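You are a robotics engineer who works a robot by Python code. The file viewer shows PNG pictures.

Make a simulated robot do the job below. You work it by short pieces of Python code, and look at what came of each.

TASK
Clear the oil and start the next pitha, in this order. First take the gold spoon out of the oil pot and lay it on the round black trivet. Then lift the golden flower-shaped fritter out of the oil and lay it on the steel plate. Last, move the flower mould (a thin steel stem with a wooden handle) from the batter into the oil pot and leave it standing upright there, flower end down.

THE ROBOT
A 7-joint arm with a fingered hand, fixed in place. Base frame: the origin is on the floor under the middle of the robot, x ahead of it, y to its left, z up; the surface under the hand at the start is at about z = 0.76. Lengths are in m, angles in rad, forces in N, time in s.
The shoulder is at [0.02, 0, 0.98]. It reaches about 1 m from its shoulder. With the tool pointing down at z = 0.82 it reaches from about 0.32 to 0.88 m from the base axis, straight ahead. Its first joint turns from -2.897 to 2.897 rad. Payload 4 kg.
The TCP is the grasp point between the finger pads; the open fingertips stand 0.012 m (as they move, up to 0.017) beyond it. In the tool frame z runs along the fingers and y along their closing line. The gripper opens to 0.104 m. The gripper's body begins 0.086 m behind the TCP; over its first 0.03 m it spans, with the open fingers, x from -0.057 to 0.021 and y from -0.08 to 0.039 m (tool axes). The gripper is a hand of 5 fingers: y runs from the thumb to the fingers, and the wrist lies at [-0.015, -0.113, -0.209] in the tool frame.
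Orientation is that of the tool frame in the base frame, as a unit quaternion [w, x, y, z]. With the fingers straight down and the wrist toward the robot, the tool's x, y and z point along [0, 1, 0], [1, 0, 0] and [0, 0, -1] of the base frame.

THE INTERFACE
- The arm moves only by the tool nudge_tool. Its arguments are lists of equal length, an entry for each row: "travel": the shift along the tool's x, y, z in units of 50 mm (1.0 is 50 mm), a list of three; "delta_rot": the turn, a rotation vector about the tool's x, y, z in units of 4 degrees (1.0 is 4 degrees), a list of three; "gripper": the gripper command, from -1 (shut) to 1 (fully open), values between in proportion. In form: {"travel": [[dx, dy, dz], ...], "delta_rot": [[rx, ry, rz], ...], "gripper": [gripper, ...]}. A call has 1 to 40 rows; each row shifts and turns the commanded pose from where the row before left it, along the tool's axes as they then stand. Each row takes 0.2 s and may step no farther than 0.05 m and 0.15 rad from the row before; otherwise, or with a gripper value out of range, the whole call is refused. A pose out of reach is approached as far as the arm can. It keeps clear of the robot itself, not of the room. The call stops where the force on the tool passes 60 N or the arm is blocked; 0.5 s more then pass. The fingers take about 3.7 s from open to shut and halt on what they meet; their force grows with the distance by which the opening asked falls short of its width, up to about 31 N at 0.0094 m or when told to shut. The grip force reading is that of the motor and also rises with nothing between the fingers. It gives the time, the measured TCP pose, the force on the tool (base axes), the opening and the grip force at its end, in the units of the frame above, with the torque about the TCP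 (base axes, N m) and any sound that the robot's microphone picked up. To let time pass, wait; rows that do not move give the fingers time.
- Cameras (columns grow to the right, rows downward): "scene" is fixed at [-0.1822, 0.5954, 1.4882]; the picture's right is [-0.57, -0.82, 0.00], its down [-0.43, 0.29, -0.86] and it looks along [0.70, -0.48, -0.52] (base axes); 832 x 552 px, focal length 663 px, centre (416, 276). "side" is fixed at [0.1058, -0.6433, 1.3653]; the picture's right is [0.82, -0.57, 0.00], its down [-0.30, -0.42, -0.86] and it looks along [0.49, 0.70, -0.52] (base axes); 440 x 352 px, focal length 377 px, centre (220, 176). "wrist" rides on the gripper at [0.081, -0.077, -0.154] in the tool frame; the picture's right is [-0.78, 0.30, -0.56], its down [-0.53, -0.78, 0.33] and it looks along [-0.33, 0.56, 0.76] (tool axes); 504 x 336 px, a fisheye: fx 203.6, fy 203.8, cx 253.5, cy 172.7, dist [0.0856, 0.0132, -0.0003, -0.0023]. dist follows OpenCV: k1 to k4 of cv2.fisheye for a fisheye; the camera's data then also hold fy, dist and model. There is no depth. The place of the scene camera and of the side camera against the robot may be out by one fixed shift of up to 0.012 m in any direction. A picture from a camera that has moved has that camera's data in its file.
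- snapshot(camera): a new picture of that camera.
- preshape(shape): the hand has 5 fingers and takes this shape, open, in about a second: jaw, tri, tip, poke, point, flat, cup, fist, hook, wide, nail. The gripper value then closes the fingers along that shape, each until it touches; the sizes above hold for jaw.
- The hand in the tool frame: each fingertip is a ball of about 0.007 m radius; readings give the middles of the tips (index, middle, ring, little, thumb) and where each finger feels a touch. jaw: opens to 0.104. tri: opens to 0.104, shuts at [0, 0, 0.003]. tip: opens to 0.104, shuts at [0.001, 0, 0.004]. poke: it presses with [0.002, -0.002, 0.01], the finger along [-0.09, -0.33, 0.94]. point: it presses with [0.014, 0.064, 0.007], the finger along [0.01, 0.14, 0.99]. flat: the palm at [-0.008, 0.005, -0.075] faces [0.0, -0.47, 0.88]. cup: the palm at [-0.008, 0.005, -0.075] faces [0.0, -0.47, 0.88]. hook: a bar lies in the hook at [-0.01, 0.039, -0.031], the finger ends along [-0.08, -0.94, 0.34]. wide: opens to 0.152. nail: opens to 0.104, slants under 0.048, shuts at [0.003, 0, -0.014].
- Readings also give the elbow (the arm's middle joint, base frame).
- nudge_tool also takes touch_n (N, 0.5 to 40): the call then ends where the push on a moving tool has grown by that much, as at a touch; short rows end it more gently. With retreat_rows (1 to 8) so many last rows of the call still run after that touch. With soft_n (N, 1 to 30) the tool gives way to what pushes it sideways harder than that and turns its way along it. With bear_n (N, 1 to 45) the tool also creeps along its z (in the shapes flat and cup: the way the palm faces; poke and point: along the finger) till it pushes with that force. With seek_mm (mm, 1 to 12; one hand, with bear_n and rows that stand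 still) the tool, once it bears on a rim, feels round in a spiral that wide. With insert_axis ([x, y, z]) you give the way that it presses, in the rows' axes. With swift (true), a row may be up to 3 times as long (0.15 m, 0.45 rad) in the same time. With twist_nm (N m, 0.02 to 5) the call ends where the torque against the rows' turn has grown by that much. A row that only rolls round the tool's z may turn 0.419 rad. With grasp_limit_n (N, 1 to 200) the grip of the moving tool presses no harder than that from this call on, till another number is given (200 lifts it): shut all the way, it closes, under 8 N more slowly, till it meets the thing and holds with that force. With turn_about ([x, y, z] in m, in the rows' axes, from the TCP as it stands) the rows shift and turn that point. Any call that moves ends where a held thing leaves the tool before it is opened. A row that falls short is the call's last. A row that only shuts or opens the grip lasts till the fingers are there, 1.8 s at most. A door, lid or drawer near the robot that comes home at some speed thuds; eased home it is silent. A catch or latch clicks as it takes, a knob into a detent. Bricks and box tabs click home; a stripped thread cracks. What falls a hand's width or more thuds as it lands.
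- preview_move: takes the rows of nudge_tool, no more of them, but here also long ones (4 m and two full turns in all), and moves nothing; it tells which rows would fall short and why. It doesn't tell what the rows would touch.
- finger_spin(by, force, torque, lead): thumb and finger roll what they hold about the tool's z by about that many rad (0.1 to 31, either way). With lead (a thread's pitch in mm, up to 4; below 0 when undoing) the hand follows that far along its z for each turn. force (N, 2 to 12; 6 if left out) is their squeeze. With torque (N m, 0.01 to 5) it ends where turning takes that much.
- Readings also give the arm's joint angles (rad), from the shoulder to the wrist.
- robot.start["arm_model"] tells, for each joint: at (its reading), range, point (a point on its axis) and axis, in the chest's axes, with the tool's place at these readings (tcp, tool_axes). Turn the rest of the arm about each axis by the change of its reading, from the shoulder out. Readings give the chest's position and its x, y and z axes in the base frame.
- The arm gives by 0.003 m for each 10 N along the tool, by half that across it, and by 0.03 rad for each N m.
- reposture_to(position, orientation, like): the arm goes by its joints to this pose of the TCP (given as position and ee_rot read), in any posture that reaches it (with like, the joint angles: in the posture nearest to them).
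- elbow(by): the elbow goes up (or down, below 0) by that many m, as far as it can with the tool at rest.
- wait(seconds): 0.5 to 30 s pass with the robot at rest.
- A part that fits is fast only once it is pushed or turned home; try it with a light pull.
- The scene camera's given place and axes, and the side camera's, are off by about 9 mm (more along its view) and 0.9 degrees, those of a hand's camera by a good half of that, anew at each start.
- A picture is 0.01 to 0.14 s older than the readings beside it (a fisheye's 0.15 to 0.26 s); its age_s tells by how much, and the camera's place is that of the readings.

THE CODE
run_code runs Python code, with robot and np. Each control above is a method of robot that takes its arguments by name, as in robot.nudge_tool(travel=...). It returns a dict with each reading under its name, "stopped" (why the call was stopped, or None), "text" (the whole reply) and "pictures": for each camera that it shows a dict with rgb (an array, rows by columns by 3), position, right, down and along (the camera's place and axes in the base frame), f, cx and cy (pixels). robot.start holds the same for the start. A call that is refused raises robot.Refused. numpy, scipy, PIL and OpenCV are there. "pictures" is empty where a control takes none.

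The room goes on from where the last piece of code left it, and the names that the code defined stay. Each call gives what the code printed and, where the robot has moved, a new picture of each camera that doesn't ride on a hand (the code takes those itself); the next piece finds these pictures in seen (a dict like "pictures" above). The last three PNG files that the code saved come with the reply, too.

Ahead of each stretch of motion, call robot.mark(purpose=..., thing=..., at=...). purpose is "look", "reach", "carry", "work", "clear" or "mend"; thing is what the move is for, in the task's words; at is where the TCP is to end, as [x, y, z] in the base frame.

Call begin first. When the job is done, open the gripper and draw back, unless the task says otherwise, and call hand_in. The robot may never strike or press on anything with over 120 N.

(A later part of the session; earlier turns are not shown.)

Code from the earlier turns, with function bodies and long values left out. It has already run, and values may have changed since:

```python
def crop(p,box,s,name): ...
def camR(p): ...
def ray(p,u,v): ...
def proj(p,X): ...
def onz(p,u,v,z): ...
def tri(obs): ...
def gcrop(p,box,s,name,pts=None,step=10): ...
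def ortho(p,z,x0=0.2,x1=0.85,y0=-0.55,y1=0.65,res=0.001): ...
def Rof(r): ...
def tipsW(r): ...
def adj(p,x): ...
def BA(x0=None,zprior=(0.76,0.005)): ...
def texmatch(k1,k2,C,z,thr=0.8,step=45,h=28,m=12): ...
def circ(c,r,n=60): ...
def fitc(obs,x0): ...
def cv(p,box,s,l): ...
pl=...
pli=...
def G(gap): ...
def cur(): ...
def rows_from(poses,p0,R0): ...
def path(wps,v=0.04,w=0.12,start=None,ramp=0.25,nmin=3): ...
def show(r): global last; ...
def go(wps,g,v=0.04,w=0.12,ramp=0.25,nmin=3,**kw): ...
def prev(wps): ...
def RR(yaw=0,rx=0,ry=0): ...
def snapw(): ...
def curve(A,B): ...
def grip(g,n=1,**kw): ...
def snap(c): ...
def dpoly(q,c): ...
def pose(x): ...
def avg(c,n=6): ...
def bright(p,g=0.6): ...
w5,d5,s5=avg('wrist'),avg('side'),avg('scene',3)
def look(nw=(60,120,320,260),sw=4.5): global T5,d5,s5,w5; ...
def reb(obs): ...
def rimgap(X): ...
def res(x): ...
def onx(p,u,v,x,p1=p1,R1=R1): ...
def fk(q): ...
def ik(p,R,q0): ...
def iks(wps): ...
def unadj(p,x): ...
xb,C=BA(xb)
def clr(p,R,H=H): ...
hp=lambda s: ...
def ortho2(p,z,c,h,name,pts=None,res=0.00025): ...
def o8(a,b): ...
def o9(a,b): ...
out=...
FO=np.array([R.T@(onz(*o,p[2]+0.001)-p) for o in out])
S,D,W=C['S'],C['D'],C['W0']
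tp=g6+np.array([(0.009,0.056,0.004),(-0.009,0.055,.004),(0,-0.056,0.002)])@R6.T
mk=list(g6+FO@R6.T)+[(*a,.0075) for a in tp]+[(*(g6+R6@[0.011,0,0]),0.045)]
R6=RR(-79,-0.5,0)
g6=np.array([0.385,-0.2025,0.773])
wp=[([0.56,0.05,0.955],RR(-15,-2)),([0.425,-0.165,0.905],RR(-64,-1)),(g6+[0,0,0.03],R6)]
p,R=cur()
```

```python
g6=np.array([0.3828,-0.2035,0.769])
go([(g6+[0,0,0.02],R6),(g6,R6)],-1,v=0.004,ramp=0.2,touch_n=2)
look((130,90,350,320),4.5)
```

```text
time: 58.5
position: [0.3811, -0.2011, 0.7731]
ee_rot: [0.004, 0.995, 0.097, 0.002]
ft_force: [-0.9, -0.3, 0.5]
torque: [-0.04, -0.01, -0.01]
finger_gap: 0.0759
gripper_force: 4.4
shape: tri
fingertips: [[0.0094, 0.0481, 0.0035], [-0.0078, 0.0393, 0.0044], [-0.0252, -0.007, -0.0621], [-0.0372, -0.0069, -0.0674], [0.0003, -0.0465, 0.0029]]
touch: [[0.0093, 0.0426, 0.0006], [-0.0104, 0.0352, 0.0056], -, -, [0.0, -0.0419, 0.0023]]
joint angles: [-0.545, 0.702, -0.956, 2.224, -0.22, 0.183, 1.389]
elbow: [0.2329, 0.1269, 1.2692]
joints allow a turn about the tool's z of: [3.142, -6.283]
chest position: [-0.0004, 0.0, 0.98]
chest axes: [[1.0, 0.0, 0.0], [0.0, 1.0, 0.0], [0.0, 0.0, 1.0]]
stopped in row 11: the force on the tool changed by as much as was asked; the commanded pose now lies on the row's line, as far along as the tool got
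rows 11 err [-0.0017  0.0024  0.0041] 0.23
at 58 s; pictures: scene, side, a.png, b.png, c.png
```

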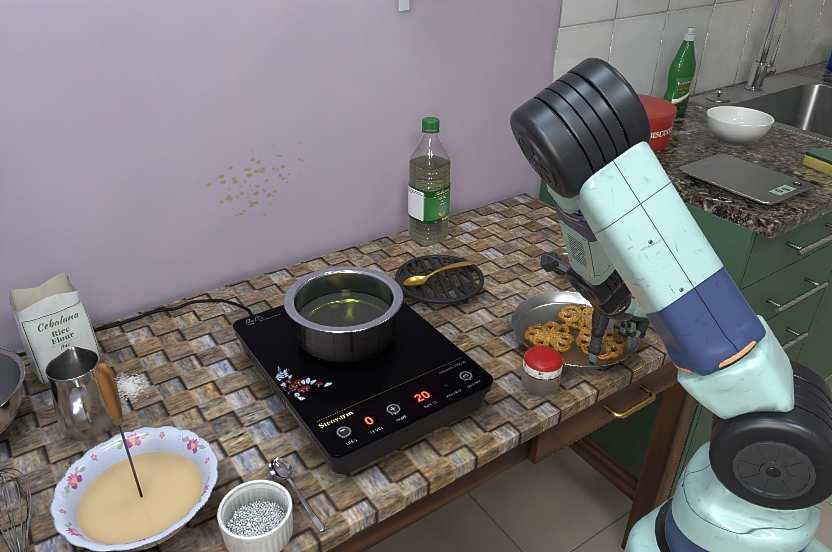

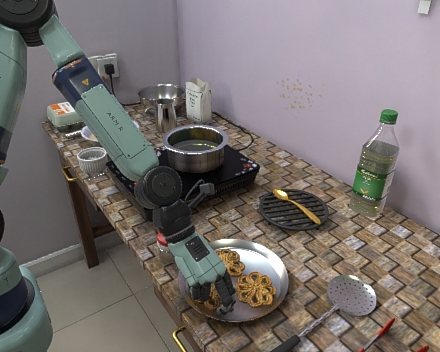

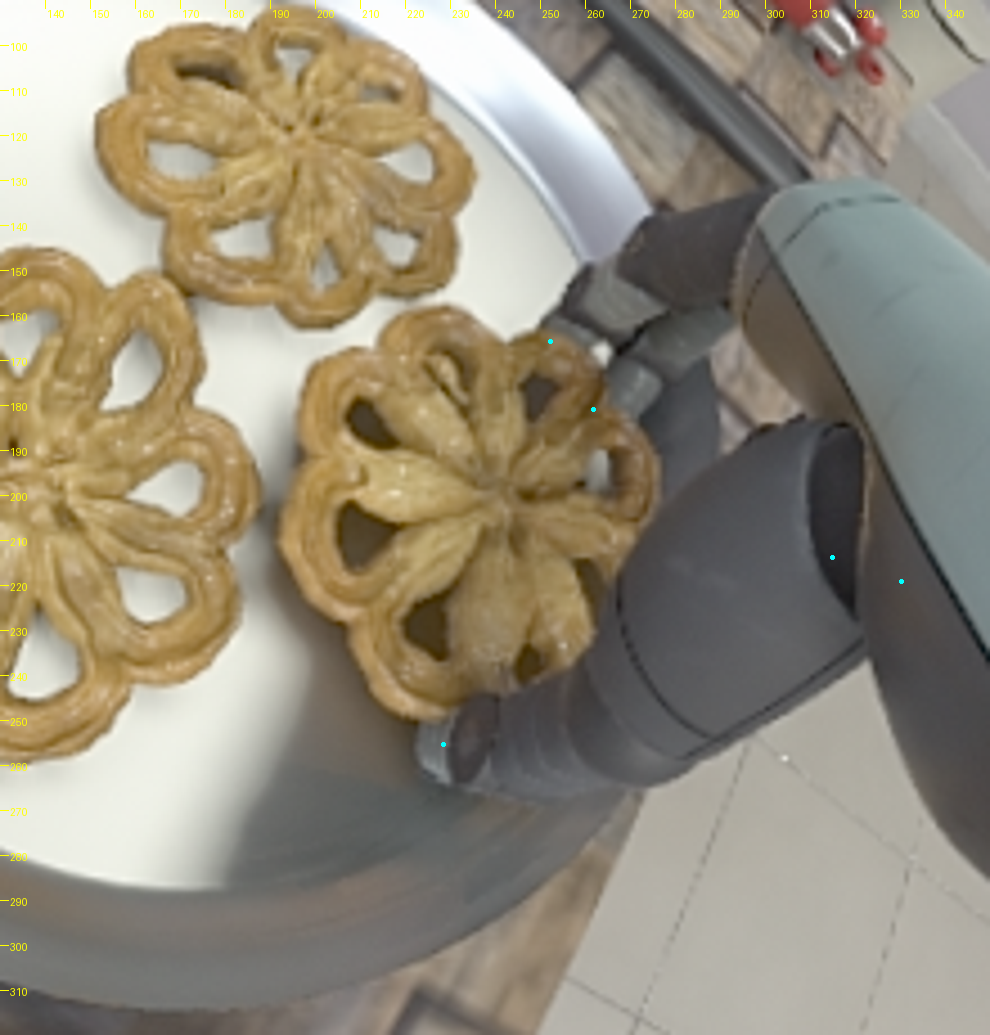

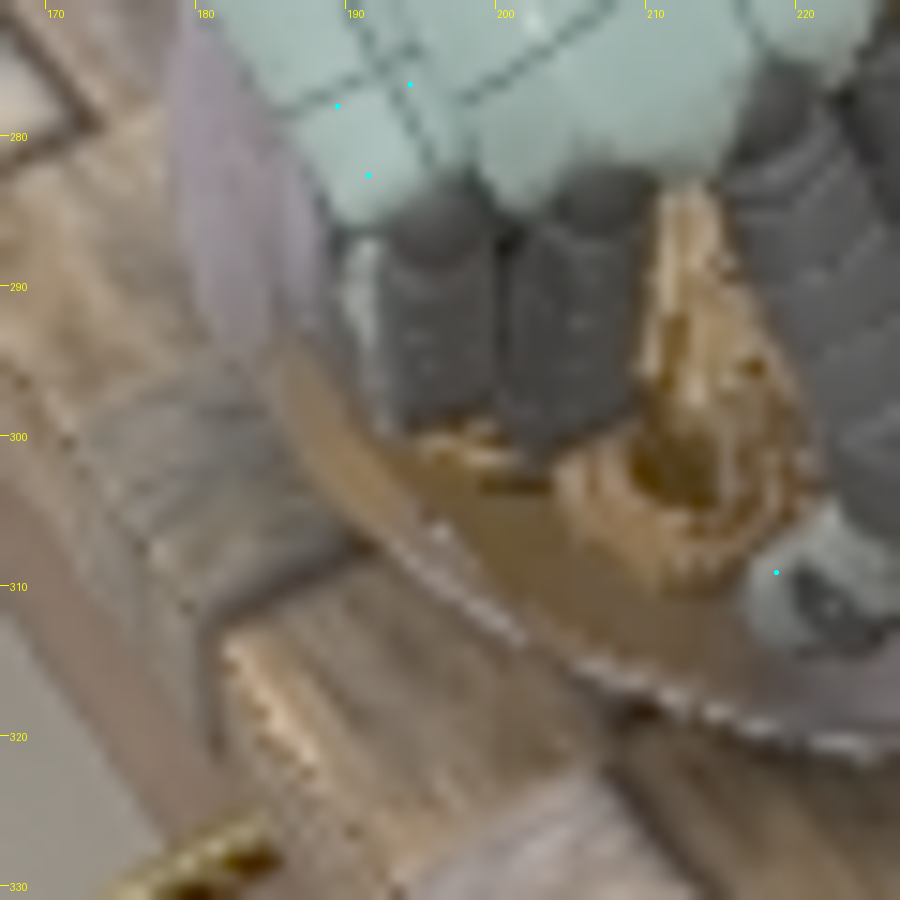

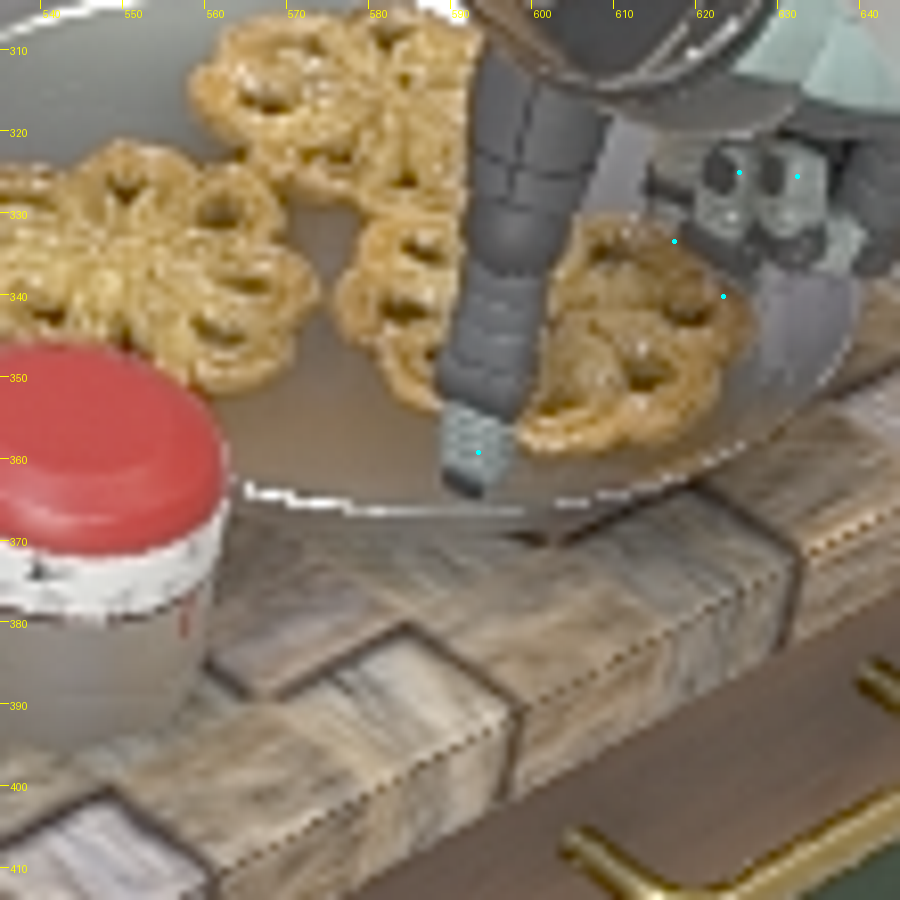

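```python
p,R=cur()
robot.mark(purpose='clear',thing='golden flower-shaped fritter',at=(p+[0,0,0.05]).tolist())
ps=[p+[0.001,0,.001],p+[0.001,0,.002],p+[0.001,0,.003],p+[0.001,0,.004],p+[0.001,0,.007],p+[0.001,0,.014],p+[0.001,0,.026],p+[0.002,0,.042],p+[0.003,0.002,.055]]
tr,dr=rows_from([(a,R) for a in ps],p,R)
show(robot.nudge_tool(travel=[[0,0,0]]+tr,delta_rot=[[0,0,0]]+dr,gripper=[G(0.086)]+[G(a) for a in(.092,.097,.097,.097,.097,.097,.097,.097,.097)]))
look((130,90,350,320),4.5)
print('top',tri([(S,102,366),(D,102.3,75.7)]),'ferrule',tri([(S,118.5,423.5),(D,106,101)]),'batter',tri([(S,141.5,497),(D,111.5,135.7)]))
gcrop(s5,(70,345,160,440),10,'c.png',[[0.482,0.558,z] for z in np.arange(0.92,1.011,0.01)])
```

```text
time: 61.8
position: [0.3845, -0.1989, 0.8272]
ee_rot: [0.003, 0.995, 0.097, 0.003]
ft_force: [0.5, 0.1, 0.0]
torque: [-0.03, 0.01, 0.02]
finger_gap: 0.0961
gripper_force: 0.0
shape: tri
fingertips: [[0.0092, 0.0548, 0.004], [-0.0086, 0.0564, 0.0037], [-0.024, -0.0071, -0.0562], [-0.0364, -0.0079, -0.0618], [0.0001, -0.0568, 0.0018]]
joint angles: [-0.656, 0.555, -1.082, 2.206, -0.267, 0.335, 1.342]
elbow: [0.1775, 0.1221, 1.3032]
joints allow a turn about the tool's z of: [2.967, -0.698]
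chest position: [-0.0004, 0.0, 0.98]
chest axes: [[1.0, 0.0, 0.0], [0.0, 1.0, 0.0], [0.0, 0.0, 1.0]]
top (array([0.4835, 0.5604, 1.0057]), [array([0.1, 0.3]), array([ 0.1, -0.1])]) ferrule (array([0.4828, 0.5618, 0.9203]), [array([-0., -0.]), array([-0.,  0.])]) batter (array([0.4825, 0.5617, 0.7931]), [array([-0.2, -0.5]), array([-0.1,  0.2])])
at 62 s; pictures: scene, side, a.png, b.png, c.png
```

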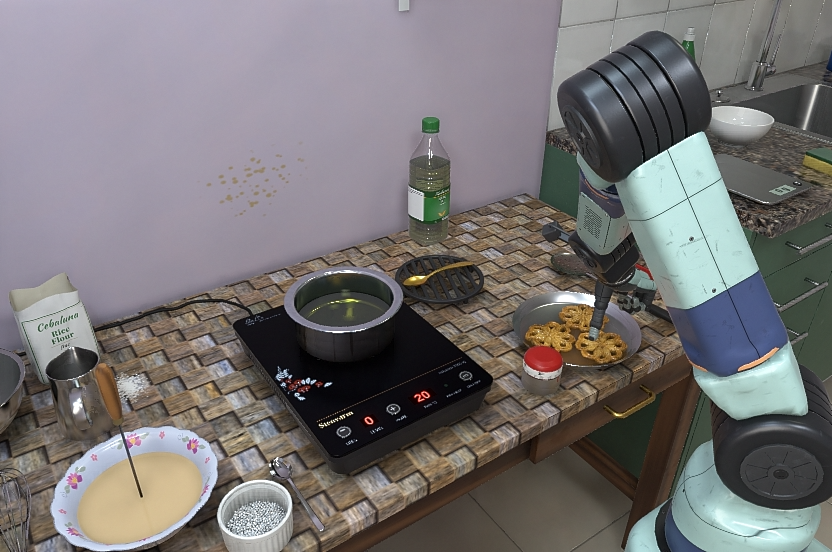

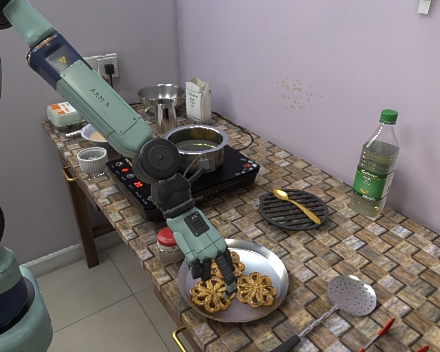

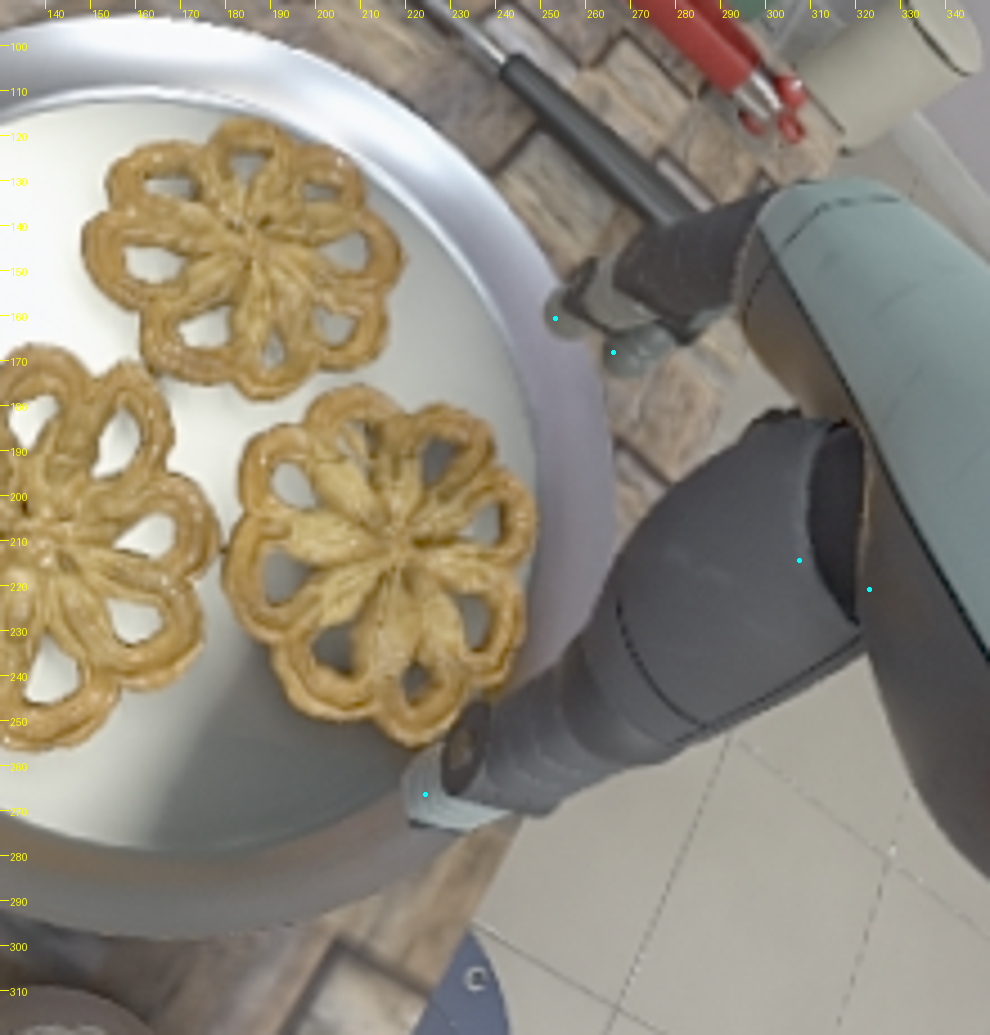

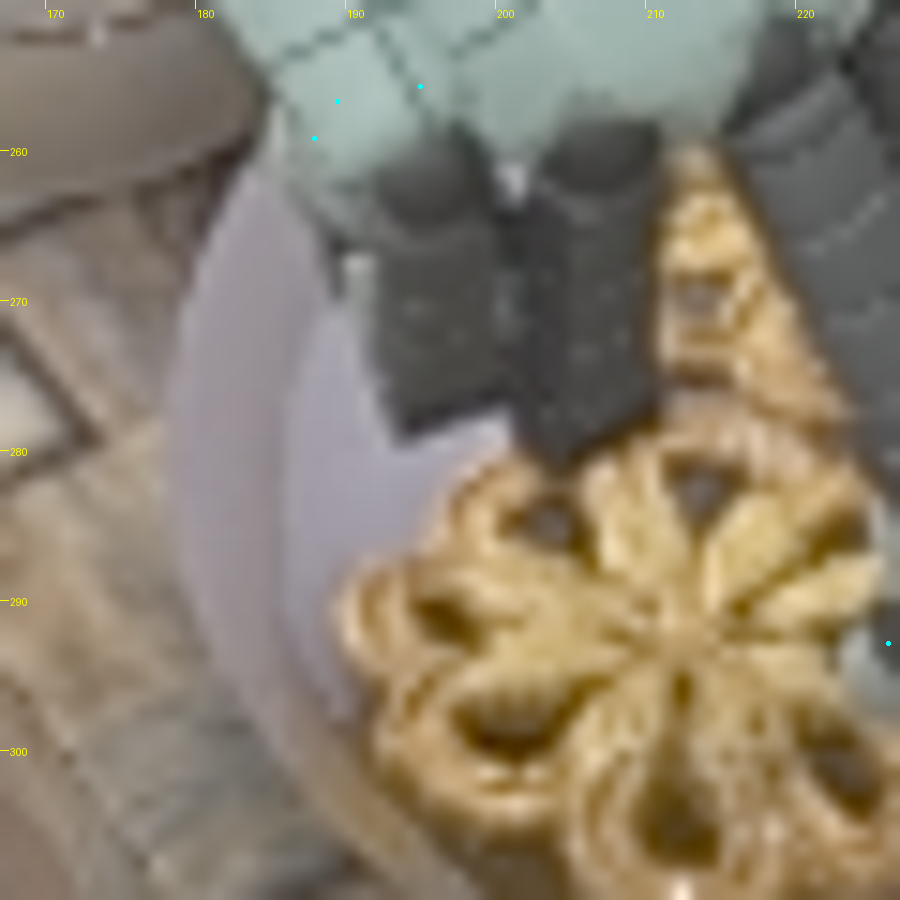

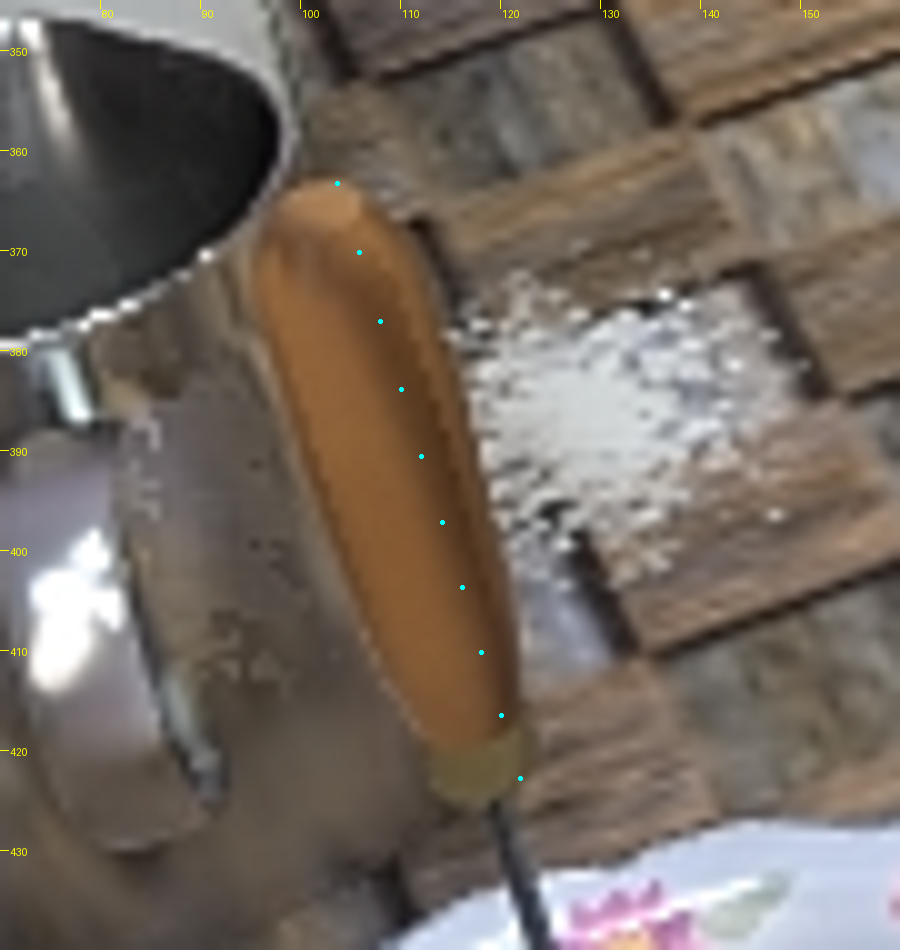

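```python
R7=RR(42); g7=np.array([0.483,0.561,0.985])
p,R=cur()
wp=[([0.44,-0.12,0.95],RR(-55)),([0.51,0.18,1.06],RR(-2)),([0.49,0.47,1.075],RR(35)),([g7[0],g7[1],1.05],R7)]
iks(wp+[(g7,R7),(g7+[0,0,.17],R7),([0.603,0.194,1.16],RR(18))]); prev(wp+[(g7,R7),(g7+[0,0,.17],R7),([0.603,0.194,1.16],RR(18))])
robot.mark(purpose='reach',thing='flower mould',at=g7.tolist())
go(wp,G(0.045),v=0.042)
look((170,140,330,300),6)
```

```text
[-0.91  0.11 -1.07  2.07 -0.62  0.65  1.26] 0.007 wrist [ 0.363 -0.036  1.159]
[-1.04  0.14 -0.69  1.69 -0.24  0.75  0.55] 0.012 wrist [0.396 0.169 1.269]
[-0.99  0.48 -0.3   1.19  0.06  0.84  0.13] 0.008 wrist [0.406 0.393 1.284]
[-1.01  0.67 -0.24  0.96  0.09  0.88  0.1 ] 0.003 wrist [0.409 0.474 1.259]
[-1.01  0.7  -0.24  1.09  0.09  0.72  0.1 ] 0.002 wrist [0.409 0.474 1.194]
[-0.97  0.71 -0.24  0.62  0.1   1.18  0.1 ] 0.01 wrist [0.409 0.474 1.364]
[-0.58  0.35 -0.41  1.17  0.22  1.01 -0.14] 0.006 wrist [0.5   0.145 1.369]
every row is in reach
fingertips at the last pose, as now bent (base frame): [[0.654, 0.221, 1.156], [0.66, 0.204, 1.156], [0.605, 0.17, 1.216], [0.607, 0.159, 1.222], [0.549, 0.178, 1.158]]
time: 67.7
position: [0.4826, 0.5613, 1.0503]
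ee_rot: [0.0, 0.407, 0.913, -0.003]
ft_force: [0.1, -0.8, 0.0]
torque: [0.02, 0.01, 0.0]
finger_gap: 0.0449
gripper_force: 0.1
shape: tri
fingertips: [[0.009, 0.029, 0.004], [-0.0087, 0.0293, 0.0037], [-0.0254, -0.007, -0.0553], [-0.0373, -0.008, -0.0607], [0.0002, -0.0315, 0.0028]]
joint angles: [-1.108, 0.7, -0.454, 0.951, 0.272, 0.904, 0.017]
elbow: [0.1319, 0.2187, 1.2702]
joints allow a turn about the tool's z of: [1.222, -1.222]
chest position: [-0.0004, 0.0, 0.98]
chest axes: [[1.0, 0.0, 0.0], [0.0, 1.0, 0.0], [0.0, 0.0, 1.0]]
rows 28 err [-0.0004  0.0003  0.0003] 0.35
at 68 s; pictures: scene, side, a.png, b.png, c.png
```

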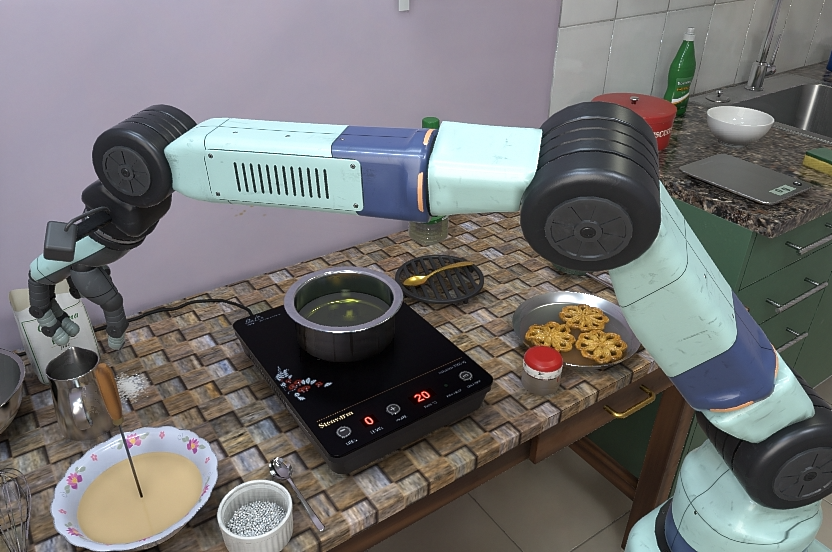

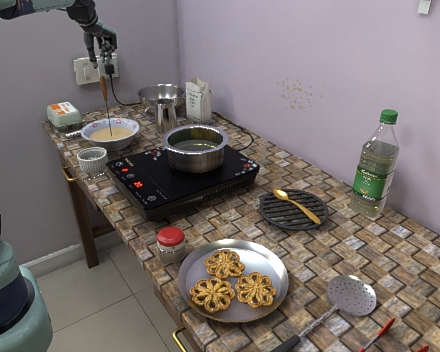

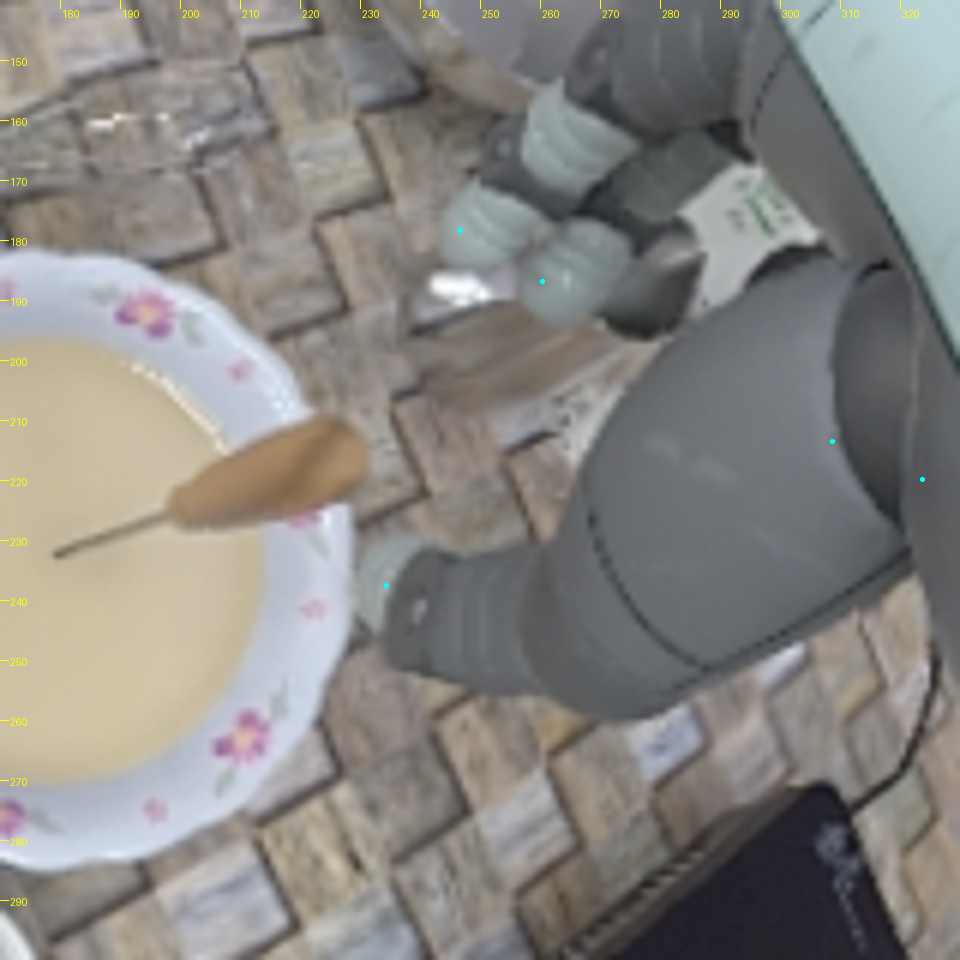

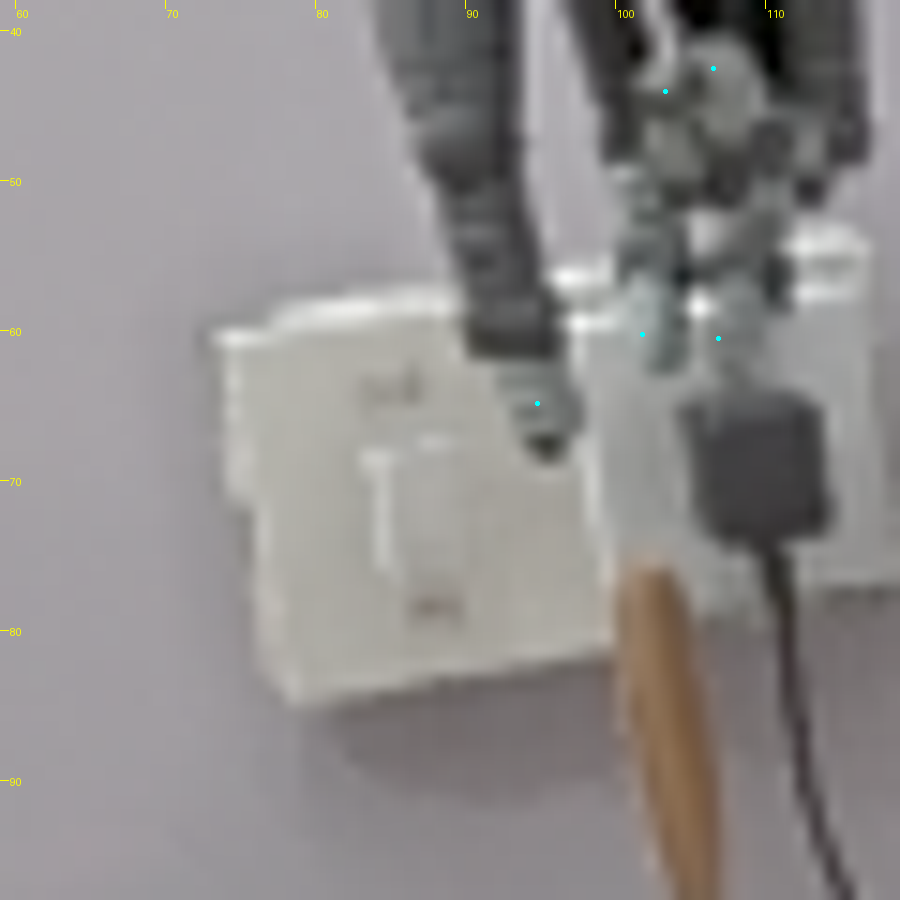

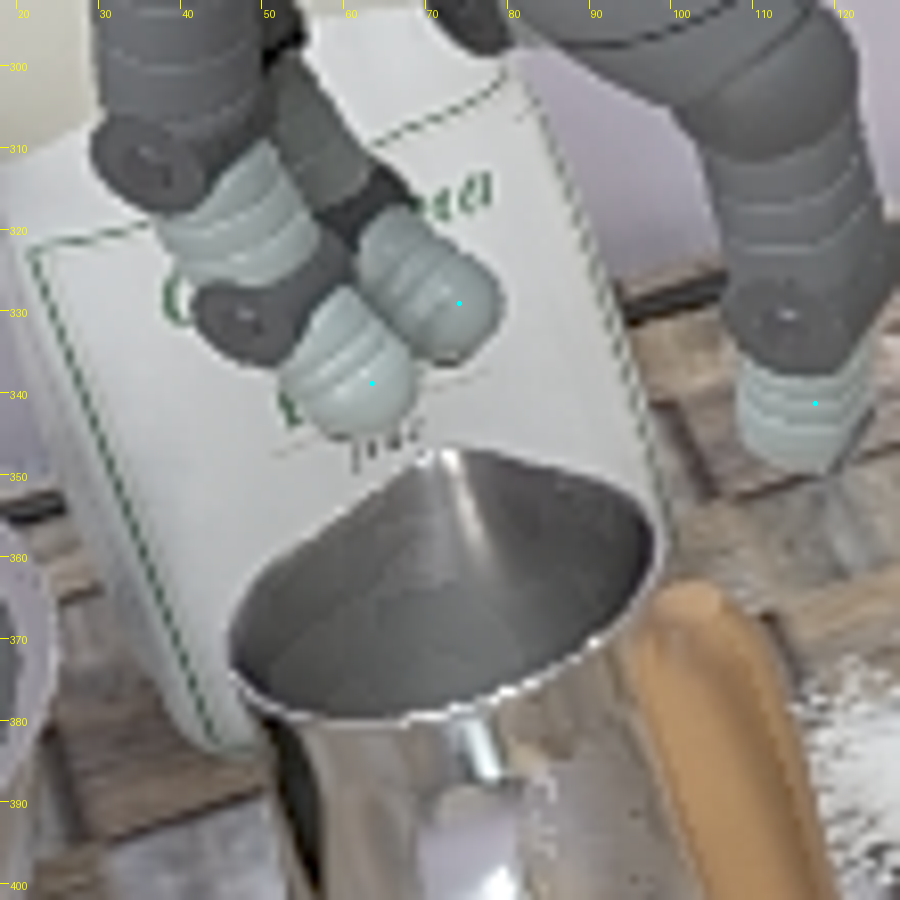

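```python
Xt,e=tri([(s5,102+1.5,366),(d5,102.3-0.7,75.9),(w5,227.8-1,215.5)]); print(Xt,e)
Xf,e=tri([(s5,118.5+1.5,423.5),(d5,106-0.7,101),(w5,200-1,224.8)]); print(Xf,e)
g7=np.r_[0.7*Xt[:2]+0.3*Xf[:2]-0.0007*R7[:2,1],0.981]; print(g7)
assert np.linalg.norm(g7[:2]-[.483,.561])<0.008
robot.mark(purpose='reach',thing='flower mould',at=g7.tolist())
go([(g7+[0,0,0.04],R7),(g7,R7)],G(0.036),v=0.012)
look((170,140,330,300),6)
```

```text
[0.4818 0.5596 1.0062] [array([-0.4,  0.6]), array([ 0.3, -0.3]), array([-0.6,  0.7])]
[0.4803 0.5609 0.9213] [array([-0.4,  0.3]), array([ 0., -0.]), array([0.2, 0.3])]
[0.4808298  0.55952161 0.981     ]
time: 69.7
position: [0.4806, 0.5604, 0.9799]
ee_rot: [0.001, 0.408, 0.913, 0.0]
ft_force: [-0.7, -0.6, -0.1]
torque: [0.0, -0.01, 0.02]
finger_gap: 0.0366
gripper_force: 0.0
shape: tri
fingertips: [[0.0086, 0.0245, 0.004], [-0.0089, 0.025, 0.0034], [-0.0254, -0.007, -0.0553], [-0.0371, -0.008, -0.0613], [-0.0003, -0.0255, 0.0035]]
joint angles: [-1.119, 0.719, -0.424, 1.11, 0.278, 0.721, 0.003]
elbow: [0.1294, 0.2258, 1.2658]
joints allow a turn about the tool's z of: [1.396, -1.571]
chest position: [-0.0004, 0.0, 0.98]
chest axes: [[1.0, 0.0, 0.0], [0.0, 1.0, 0.0], [0.0, 0.0, 1.0]]
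rows 8 err [-0.0002  0.0009 -0.0011] 0.19
at 70 s; pictures: scene, side, a.png, b.png, c.png
```

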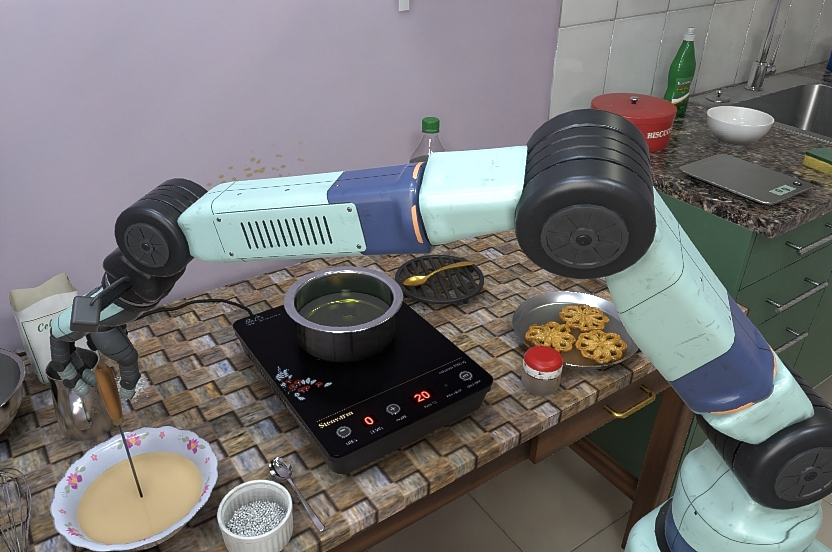

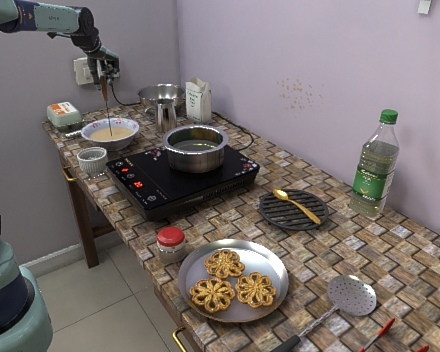

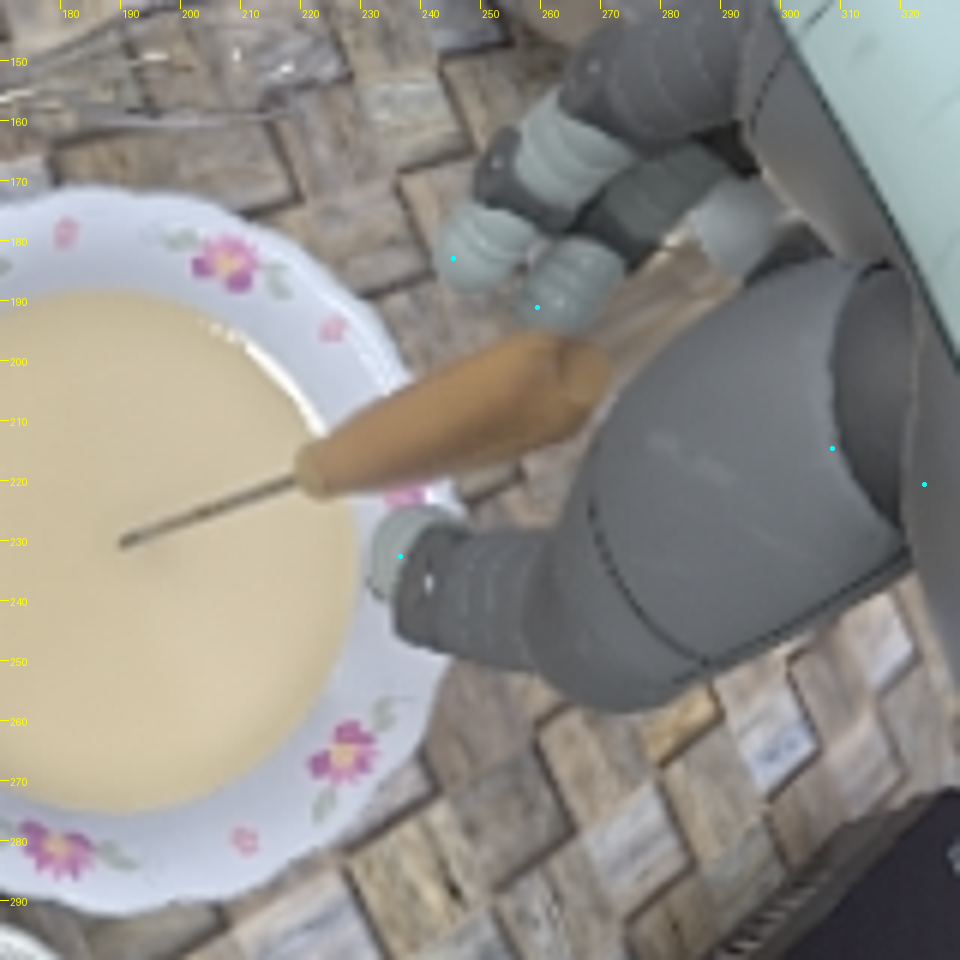

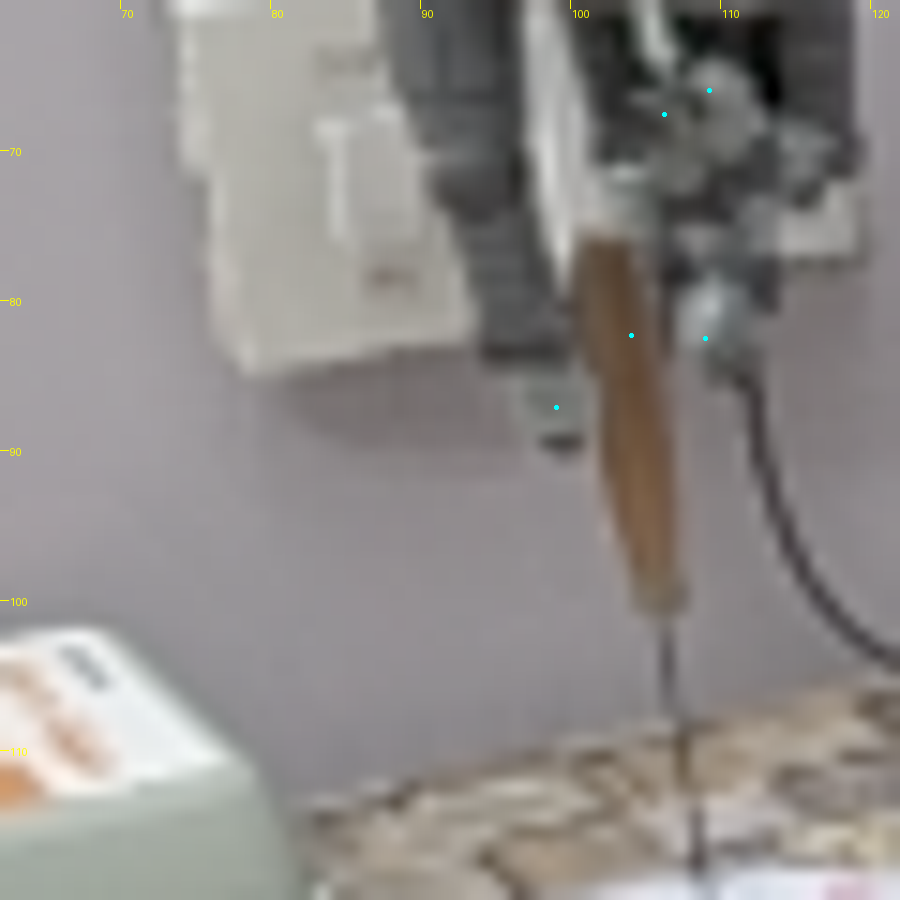

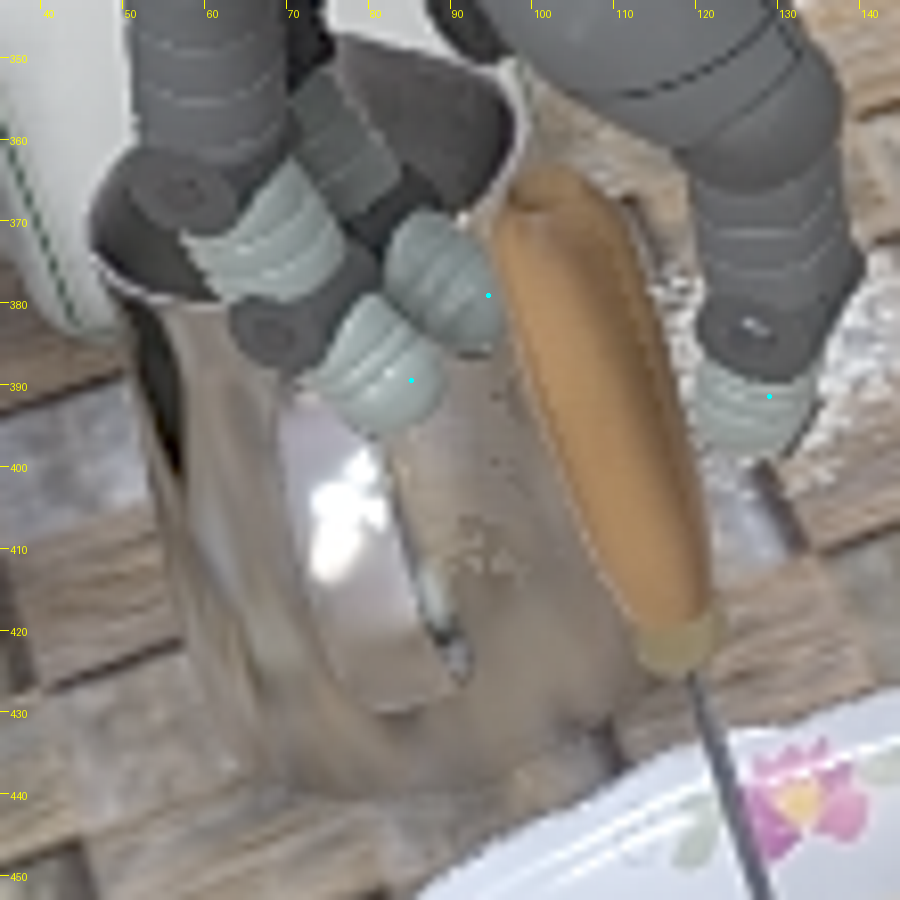

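```python
grip(-1,2,grasp_limit_n=7.5)
look((170,140,330,300),6)
```

```text
time: 71.9
position: [0.4806, 0.5603, 0.98]
ee_rot: [0.001, 0.408, 0.913, 0.0]
ft_force: [0.8, -0.1, 0.6]
mean force: [-0.04, 0.02, 0.23]
torque: [-0.01, 0.03, 0.02]
finger_gap: 0.0082
gripper_force: 6.7
shape: tri
fingertips: [[0.0096, 0.0084, 0.0048], [-0.0092, 0.0095, 0.0041], [-0.0254, -0.0074, -0.0619], [-0.0359, -0.0075, -0.0675], [-0.0001, -0.0163, 0.0042]]
touch: [[0.0056, 0.0053, 0.0051], [-0.0063, 0.0046, 0.0035], -, -, [0.0001, -0.0088, 0.0022]]
joint angles: [-1.119, 0.717, -0.424, 1.11, 0.278, 0.721, 0.003]
elbow: [0.1294, 0.2258, 1.2658]
joints allow a turn about the tool's z of: [1.396, -1.571]
chest position: [-0.0004, 0.0, 0.98]
chest axes: [[1.0, 0.0, 0.0], [0.0, 1.0, 0.0], [0.0, 0.0, 1.0]]
at 72 s; pictures: scene, side, a.png, b.png, c.png
```

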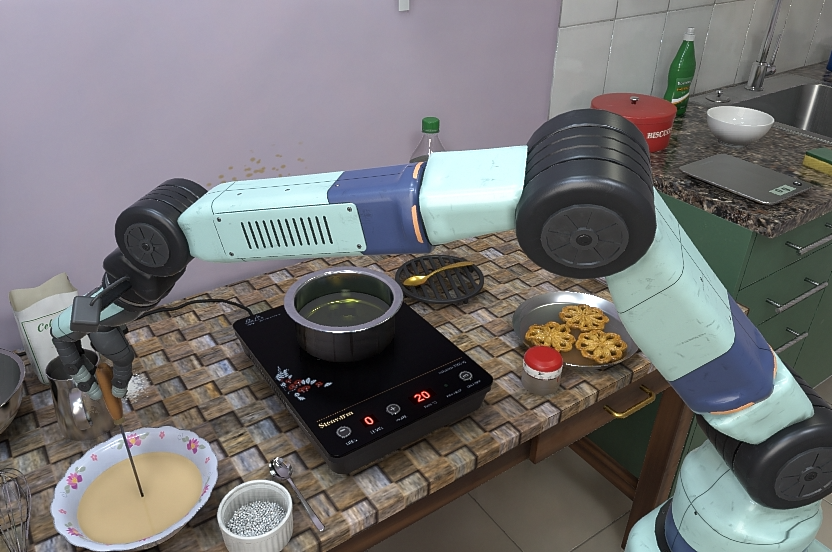

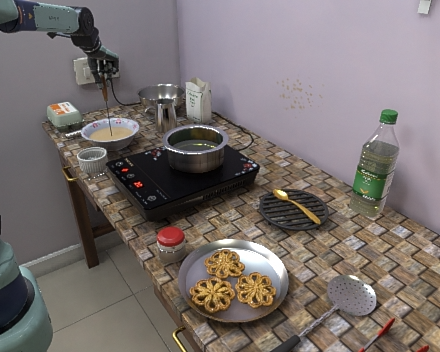

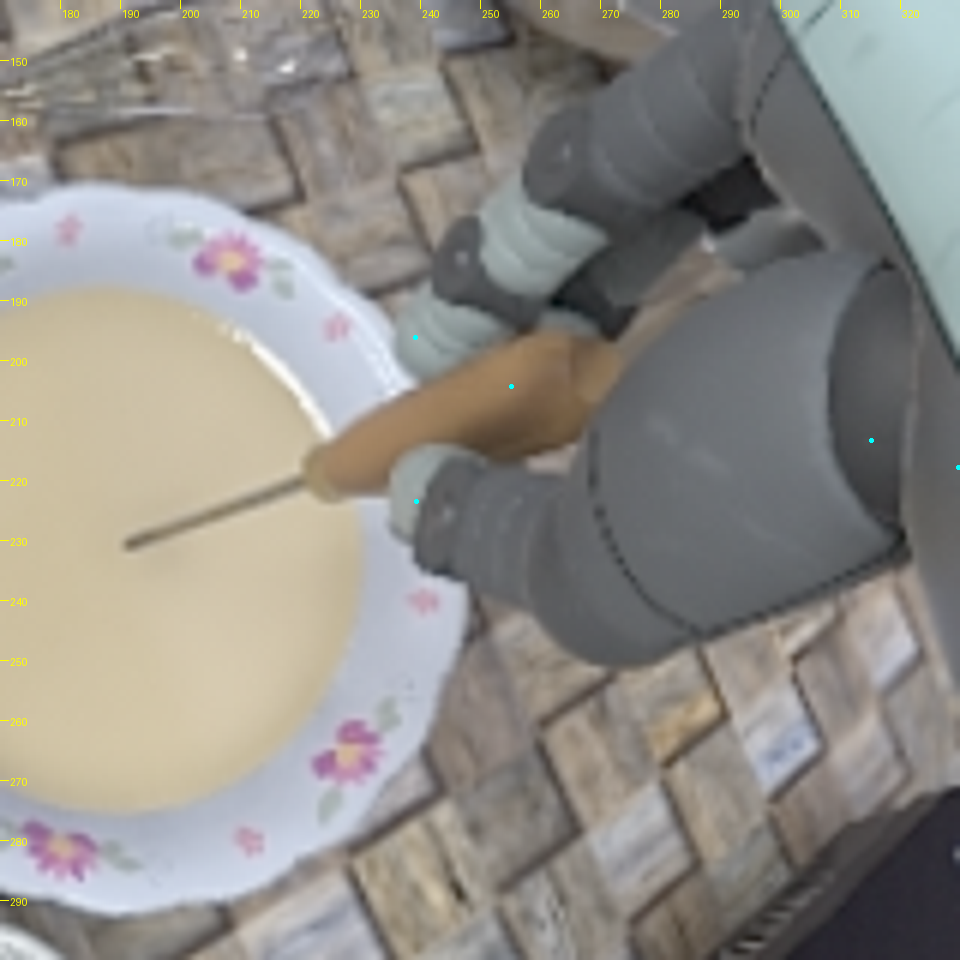

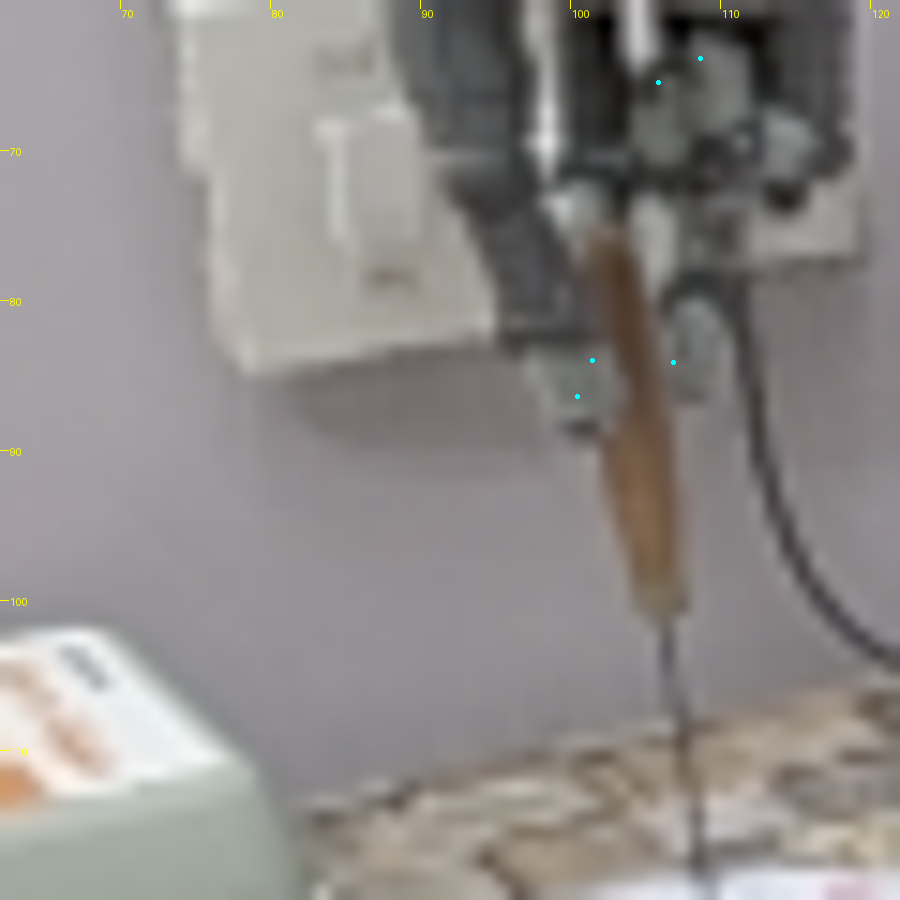

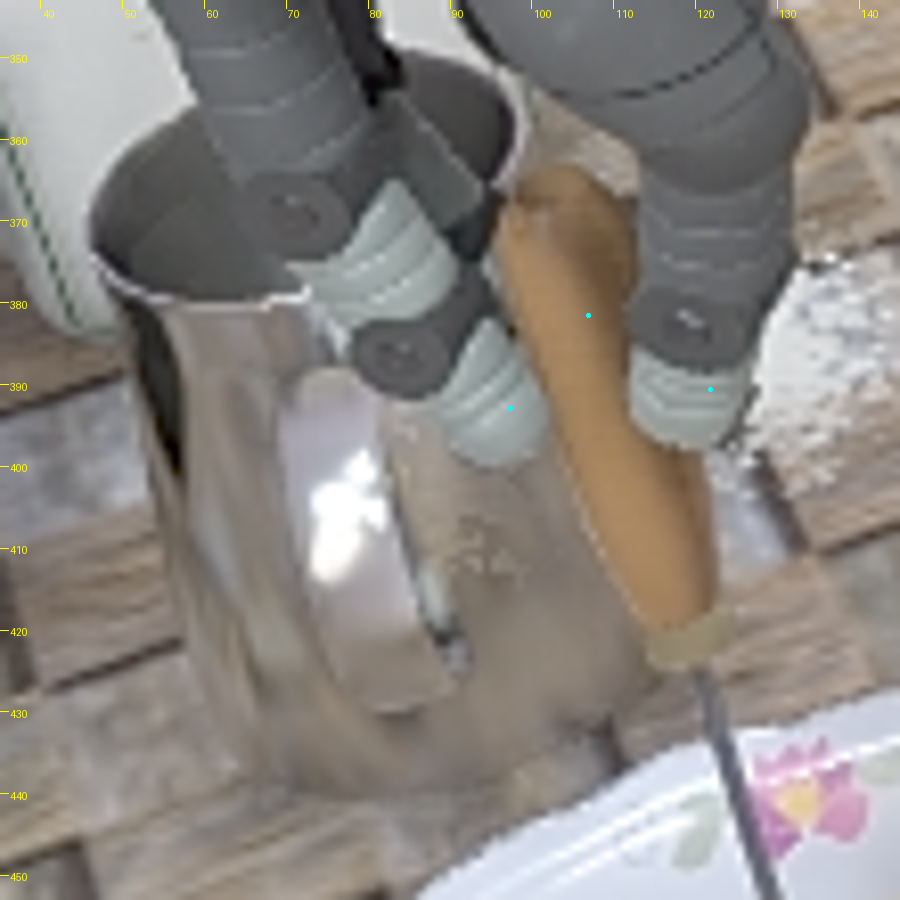

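```python
robot.mark(purpose='carry',thing='flower mould',at=[0.603,0.194,1.045])
p,R=cur(); pm=p.copy()
go([(p+[0,0,0.08],R)],-1,v=0.01,grasp_limit_n=8.5)
show(robot.wait(seconds=1.5))
look((130,140,330,300),5)
gcrop(s5,(20,280,240,552),3.5,'c.png'); gcrop(d5,(70,40,150,150),8,'b.png')
```

```text
time: 74.6
position: [0.4818, 0.5612, 1.0594]
ee_rot: [0.001, 0.408, 0.913, 0.0]
ft_force: [0.1, 0.7, -1.4]
torque: [0.01, -0.02, -0.03]
finger_gap: 0.0071
gripper_force: 8.5
shape: tri
fingertips: [[0.0102, 0.0067, 0.0041], [-0.0082, 0.0097, 0.0036], [-0.025, -0.0037, -0.0661], [-0.0366, -0.0043, -0.0702], [0.0004, -0.0153, 0.003]]
touch: [[0.0053, 0.0053, 0.004], [-0.0061, 0.0063, 0.0038], -, -, [-0.0006, -0.0103, 0.0033]]
joint angles: [-1.112, 0.691, -0.461, 0.942, 0.278, 0.915, 0.017]
elbow: [0.1248, 0.2162, 1.2718]
joints allow a turn about the tool's z of: [1.222, -1.222]
chest position: [-0.0004, 0.0, 0.98]
chest axes: [[1.0, 0.0, 0.0], [0.0, 1.0, 0.0], [0.0, 0.0, 1.0]]
rows 11 err [ 0.0012  0.0009 -0.0006] 0.0
time: 76.1
position: [0.4819, 0.5613, 1.0592]
ee_rot: [0.001, 0.408, 0.913, 0.0]
ft_force: [0.5, 0.4, -1.0]
mean force: [0.26, 0.03, -0.74]
torque: [0.0, 0.0, 0.01]
finger_gap: 0.0094
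gripper_force: 8.8
shape: tri
fingertips: [[0.0102, 0.0067, 0.0041], [-0.0092, 0.01, 0.0025], [-0.025, -0.0037, -0.0661], [-0.0366, -0.0043, -0.0702], [0.0013, -0.0153, 0.0025]]
touch: [[0.0059, 0.0037, 0.0036], [-0.0063, 0.0062, 0.0028], -, -, [0.0005, -0.0087, 0.0014]]
joint angles: [-1.112, 0.691, -0.461, 0.942, 0.278, 0.915, 0.017]
elbow: [0.1248, 0.2162, 1.2718]
chest position: [-0.0004, 0.0, 0.98]
chest axes: [[1.0, 0.0, 0.0], [0.0, 1.0, 0.0], [0.0, 0.0, 1.0]]
at 76 s; pictures: scene, side, a.png, c.png, b.png
```

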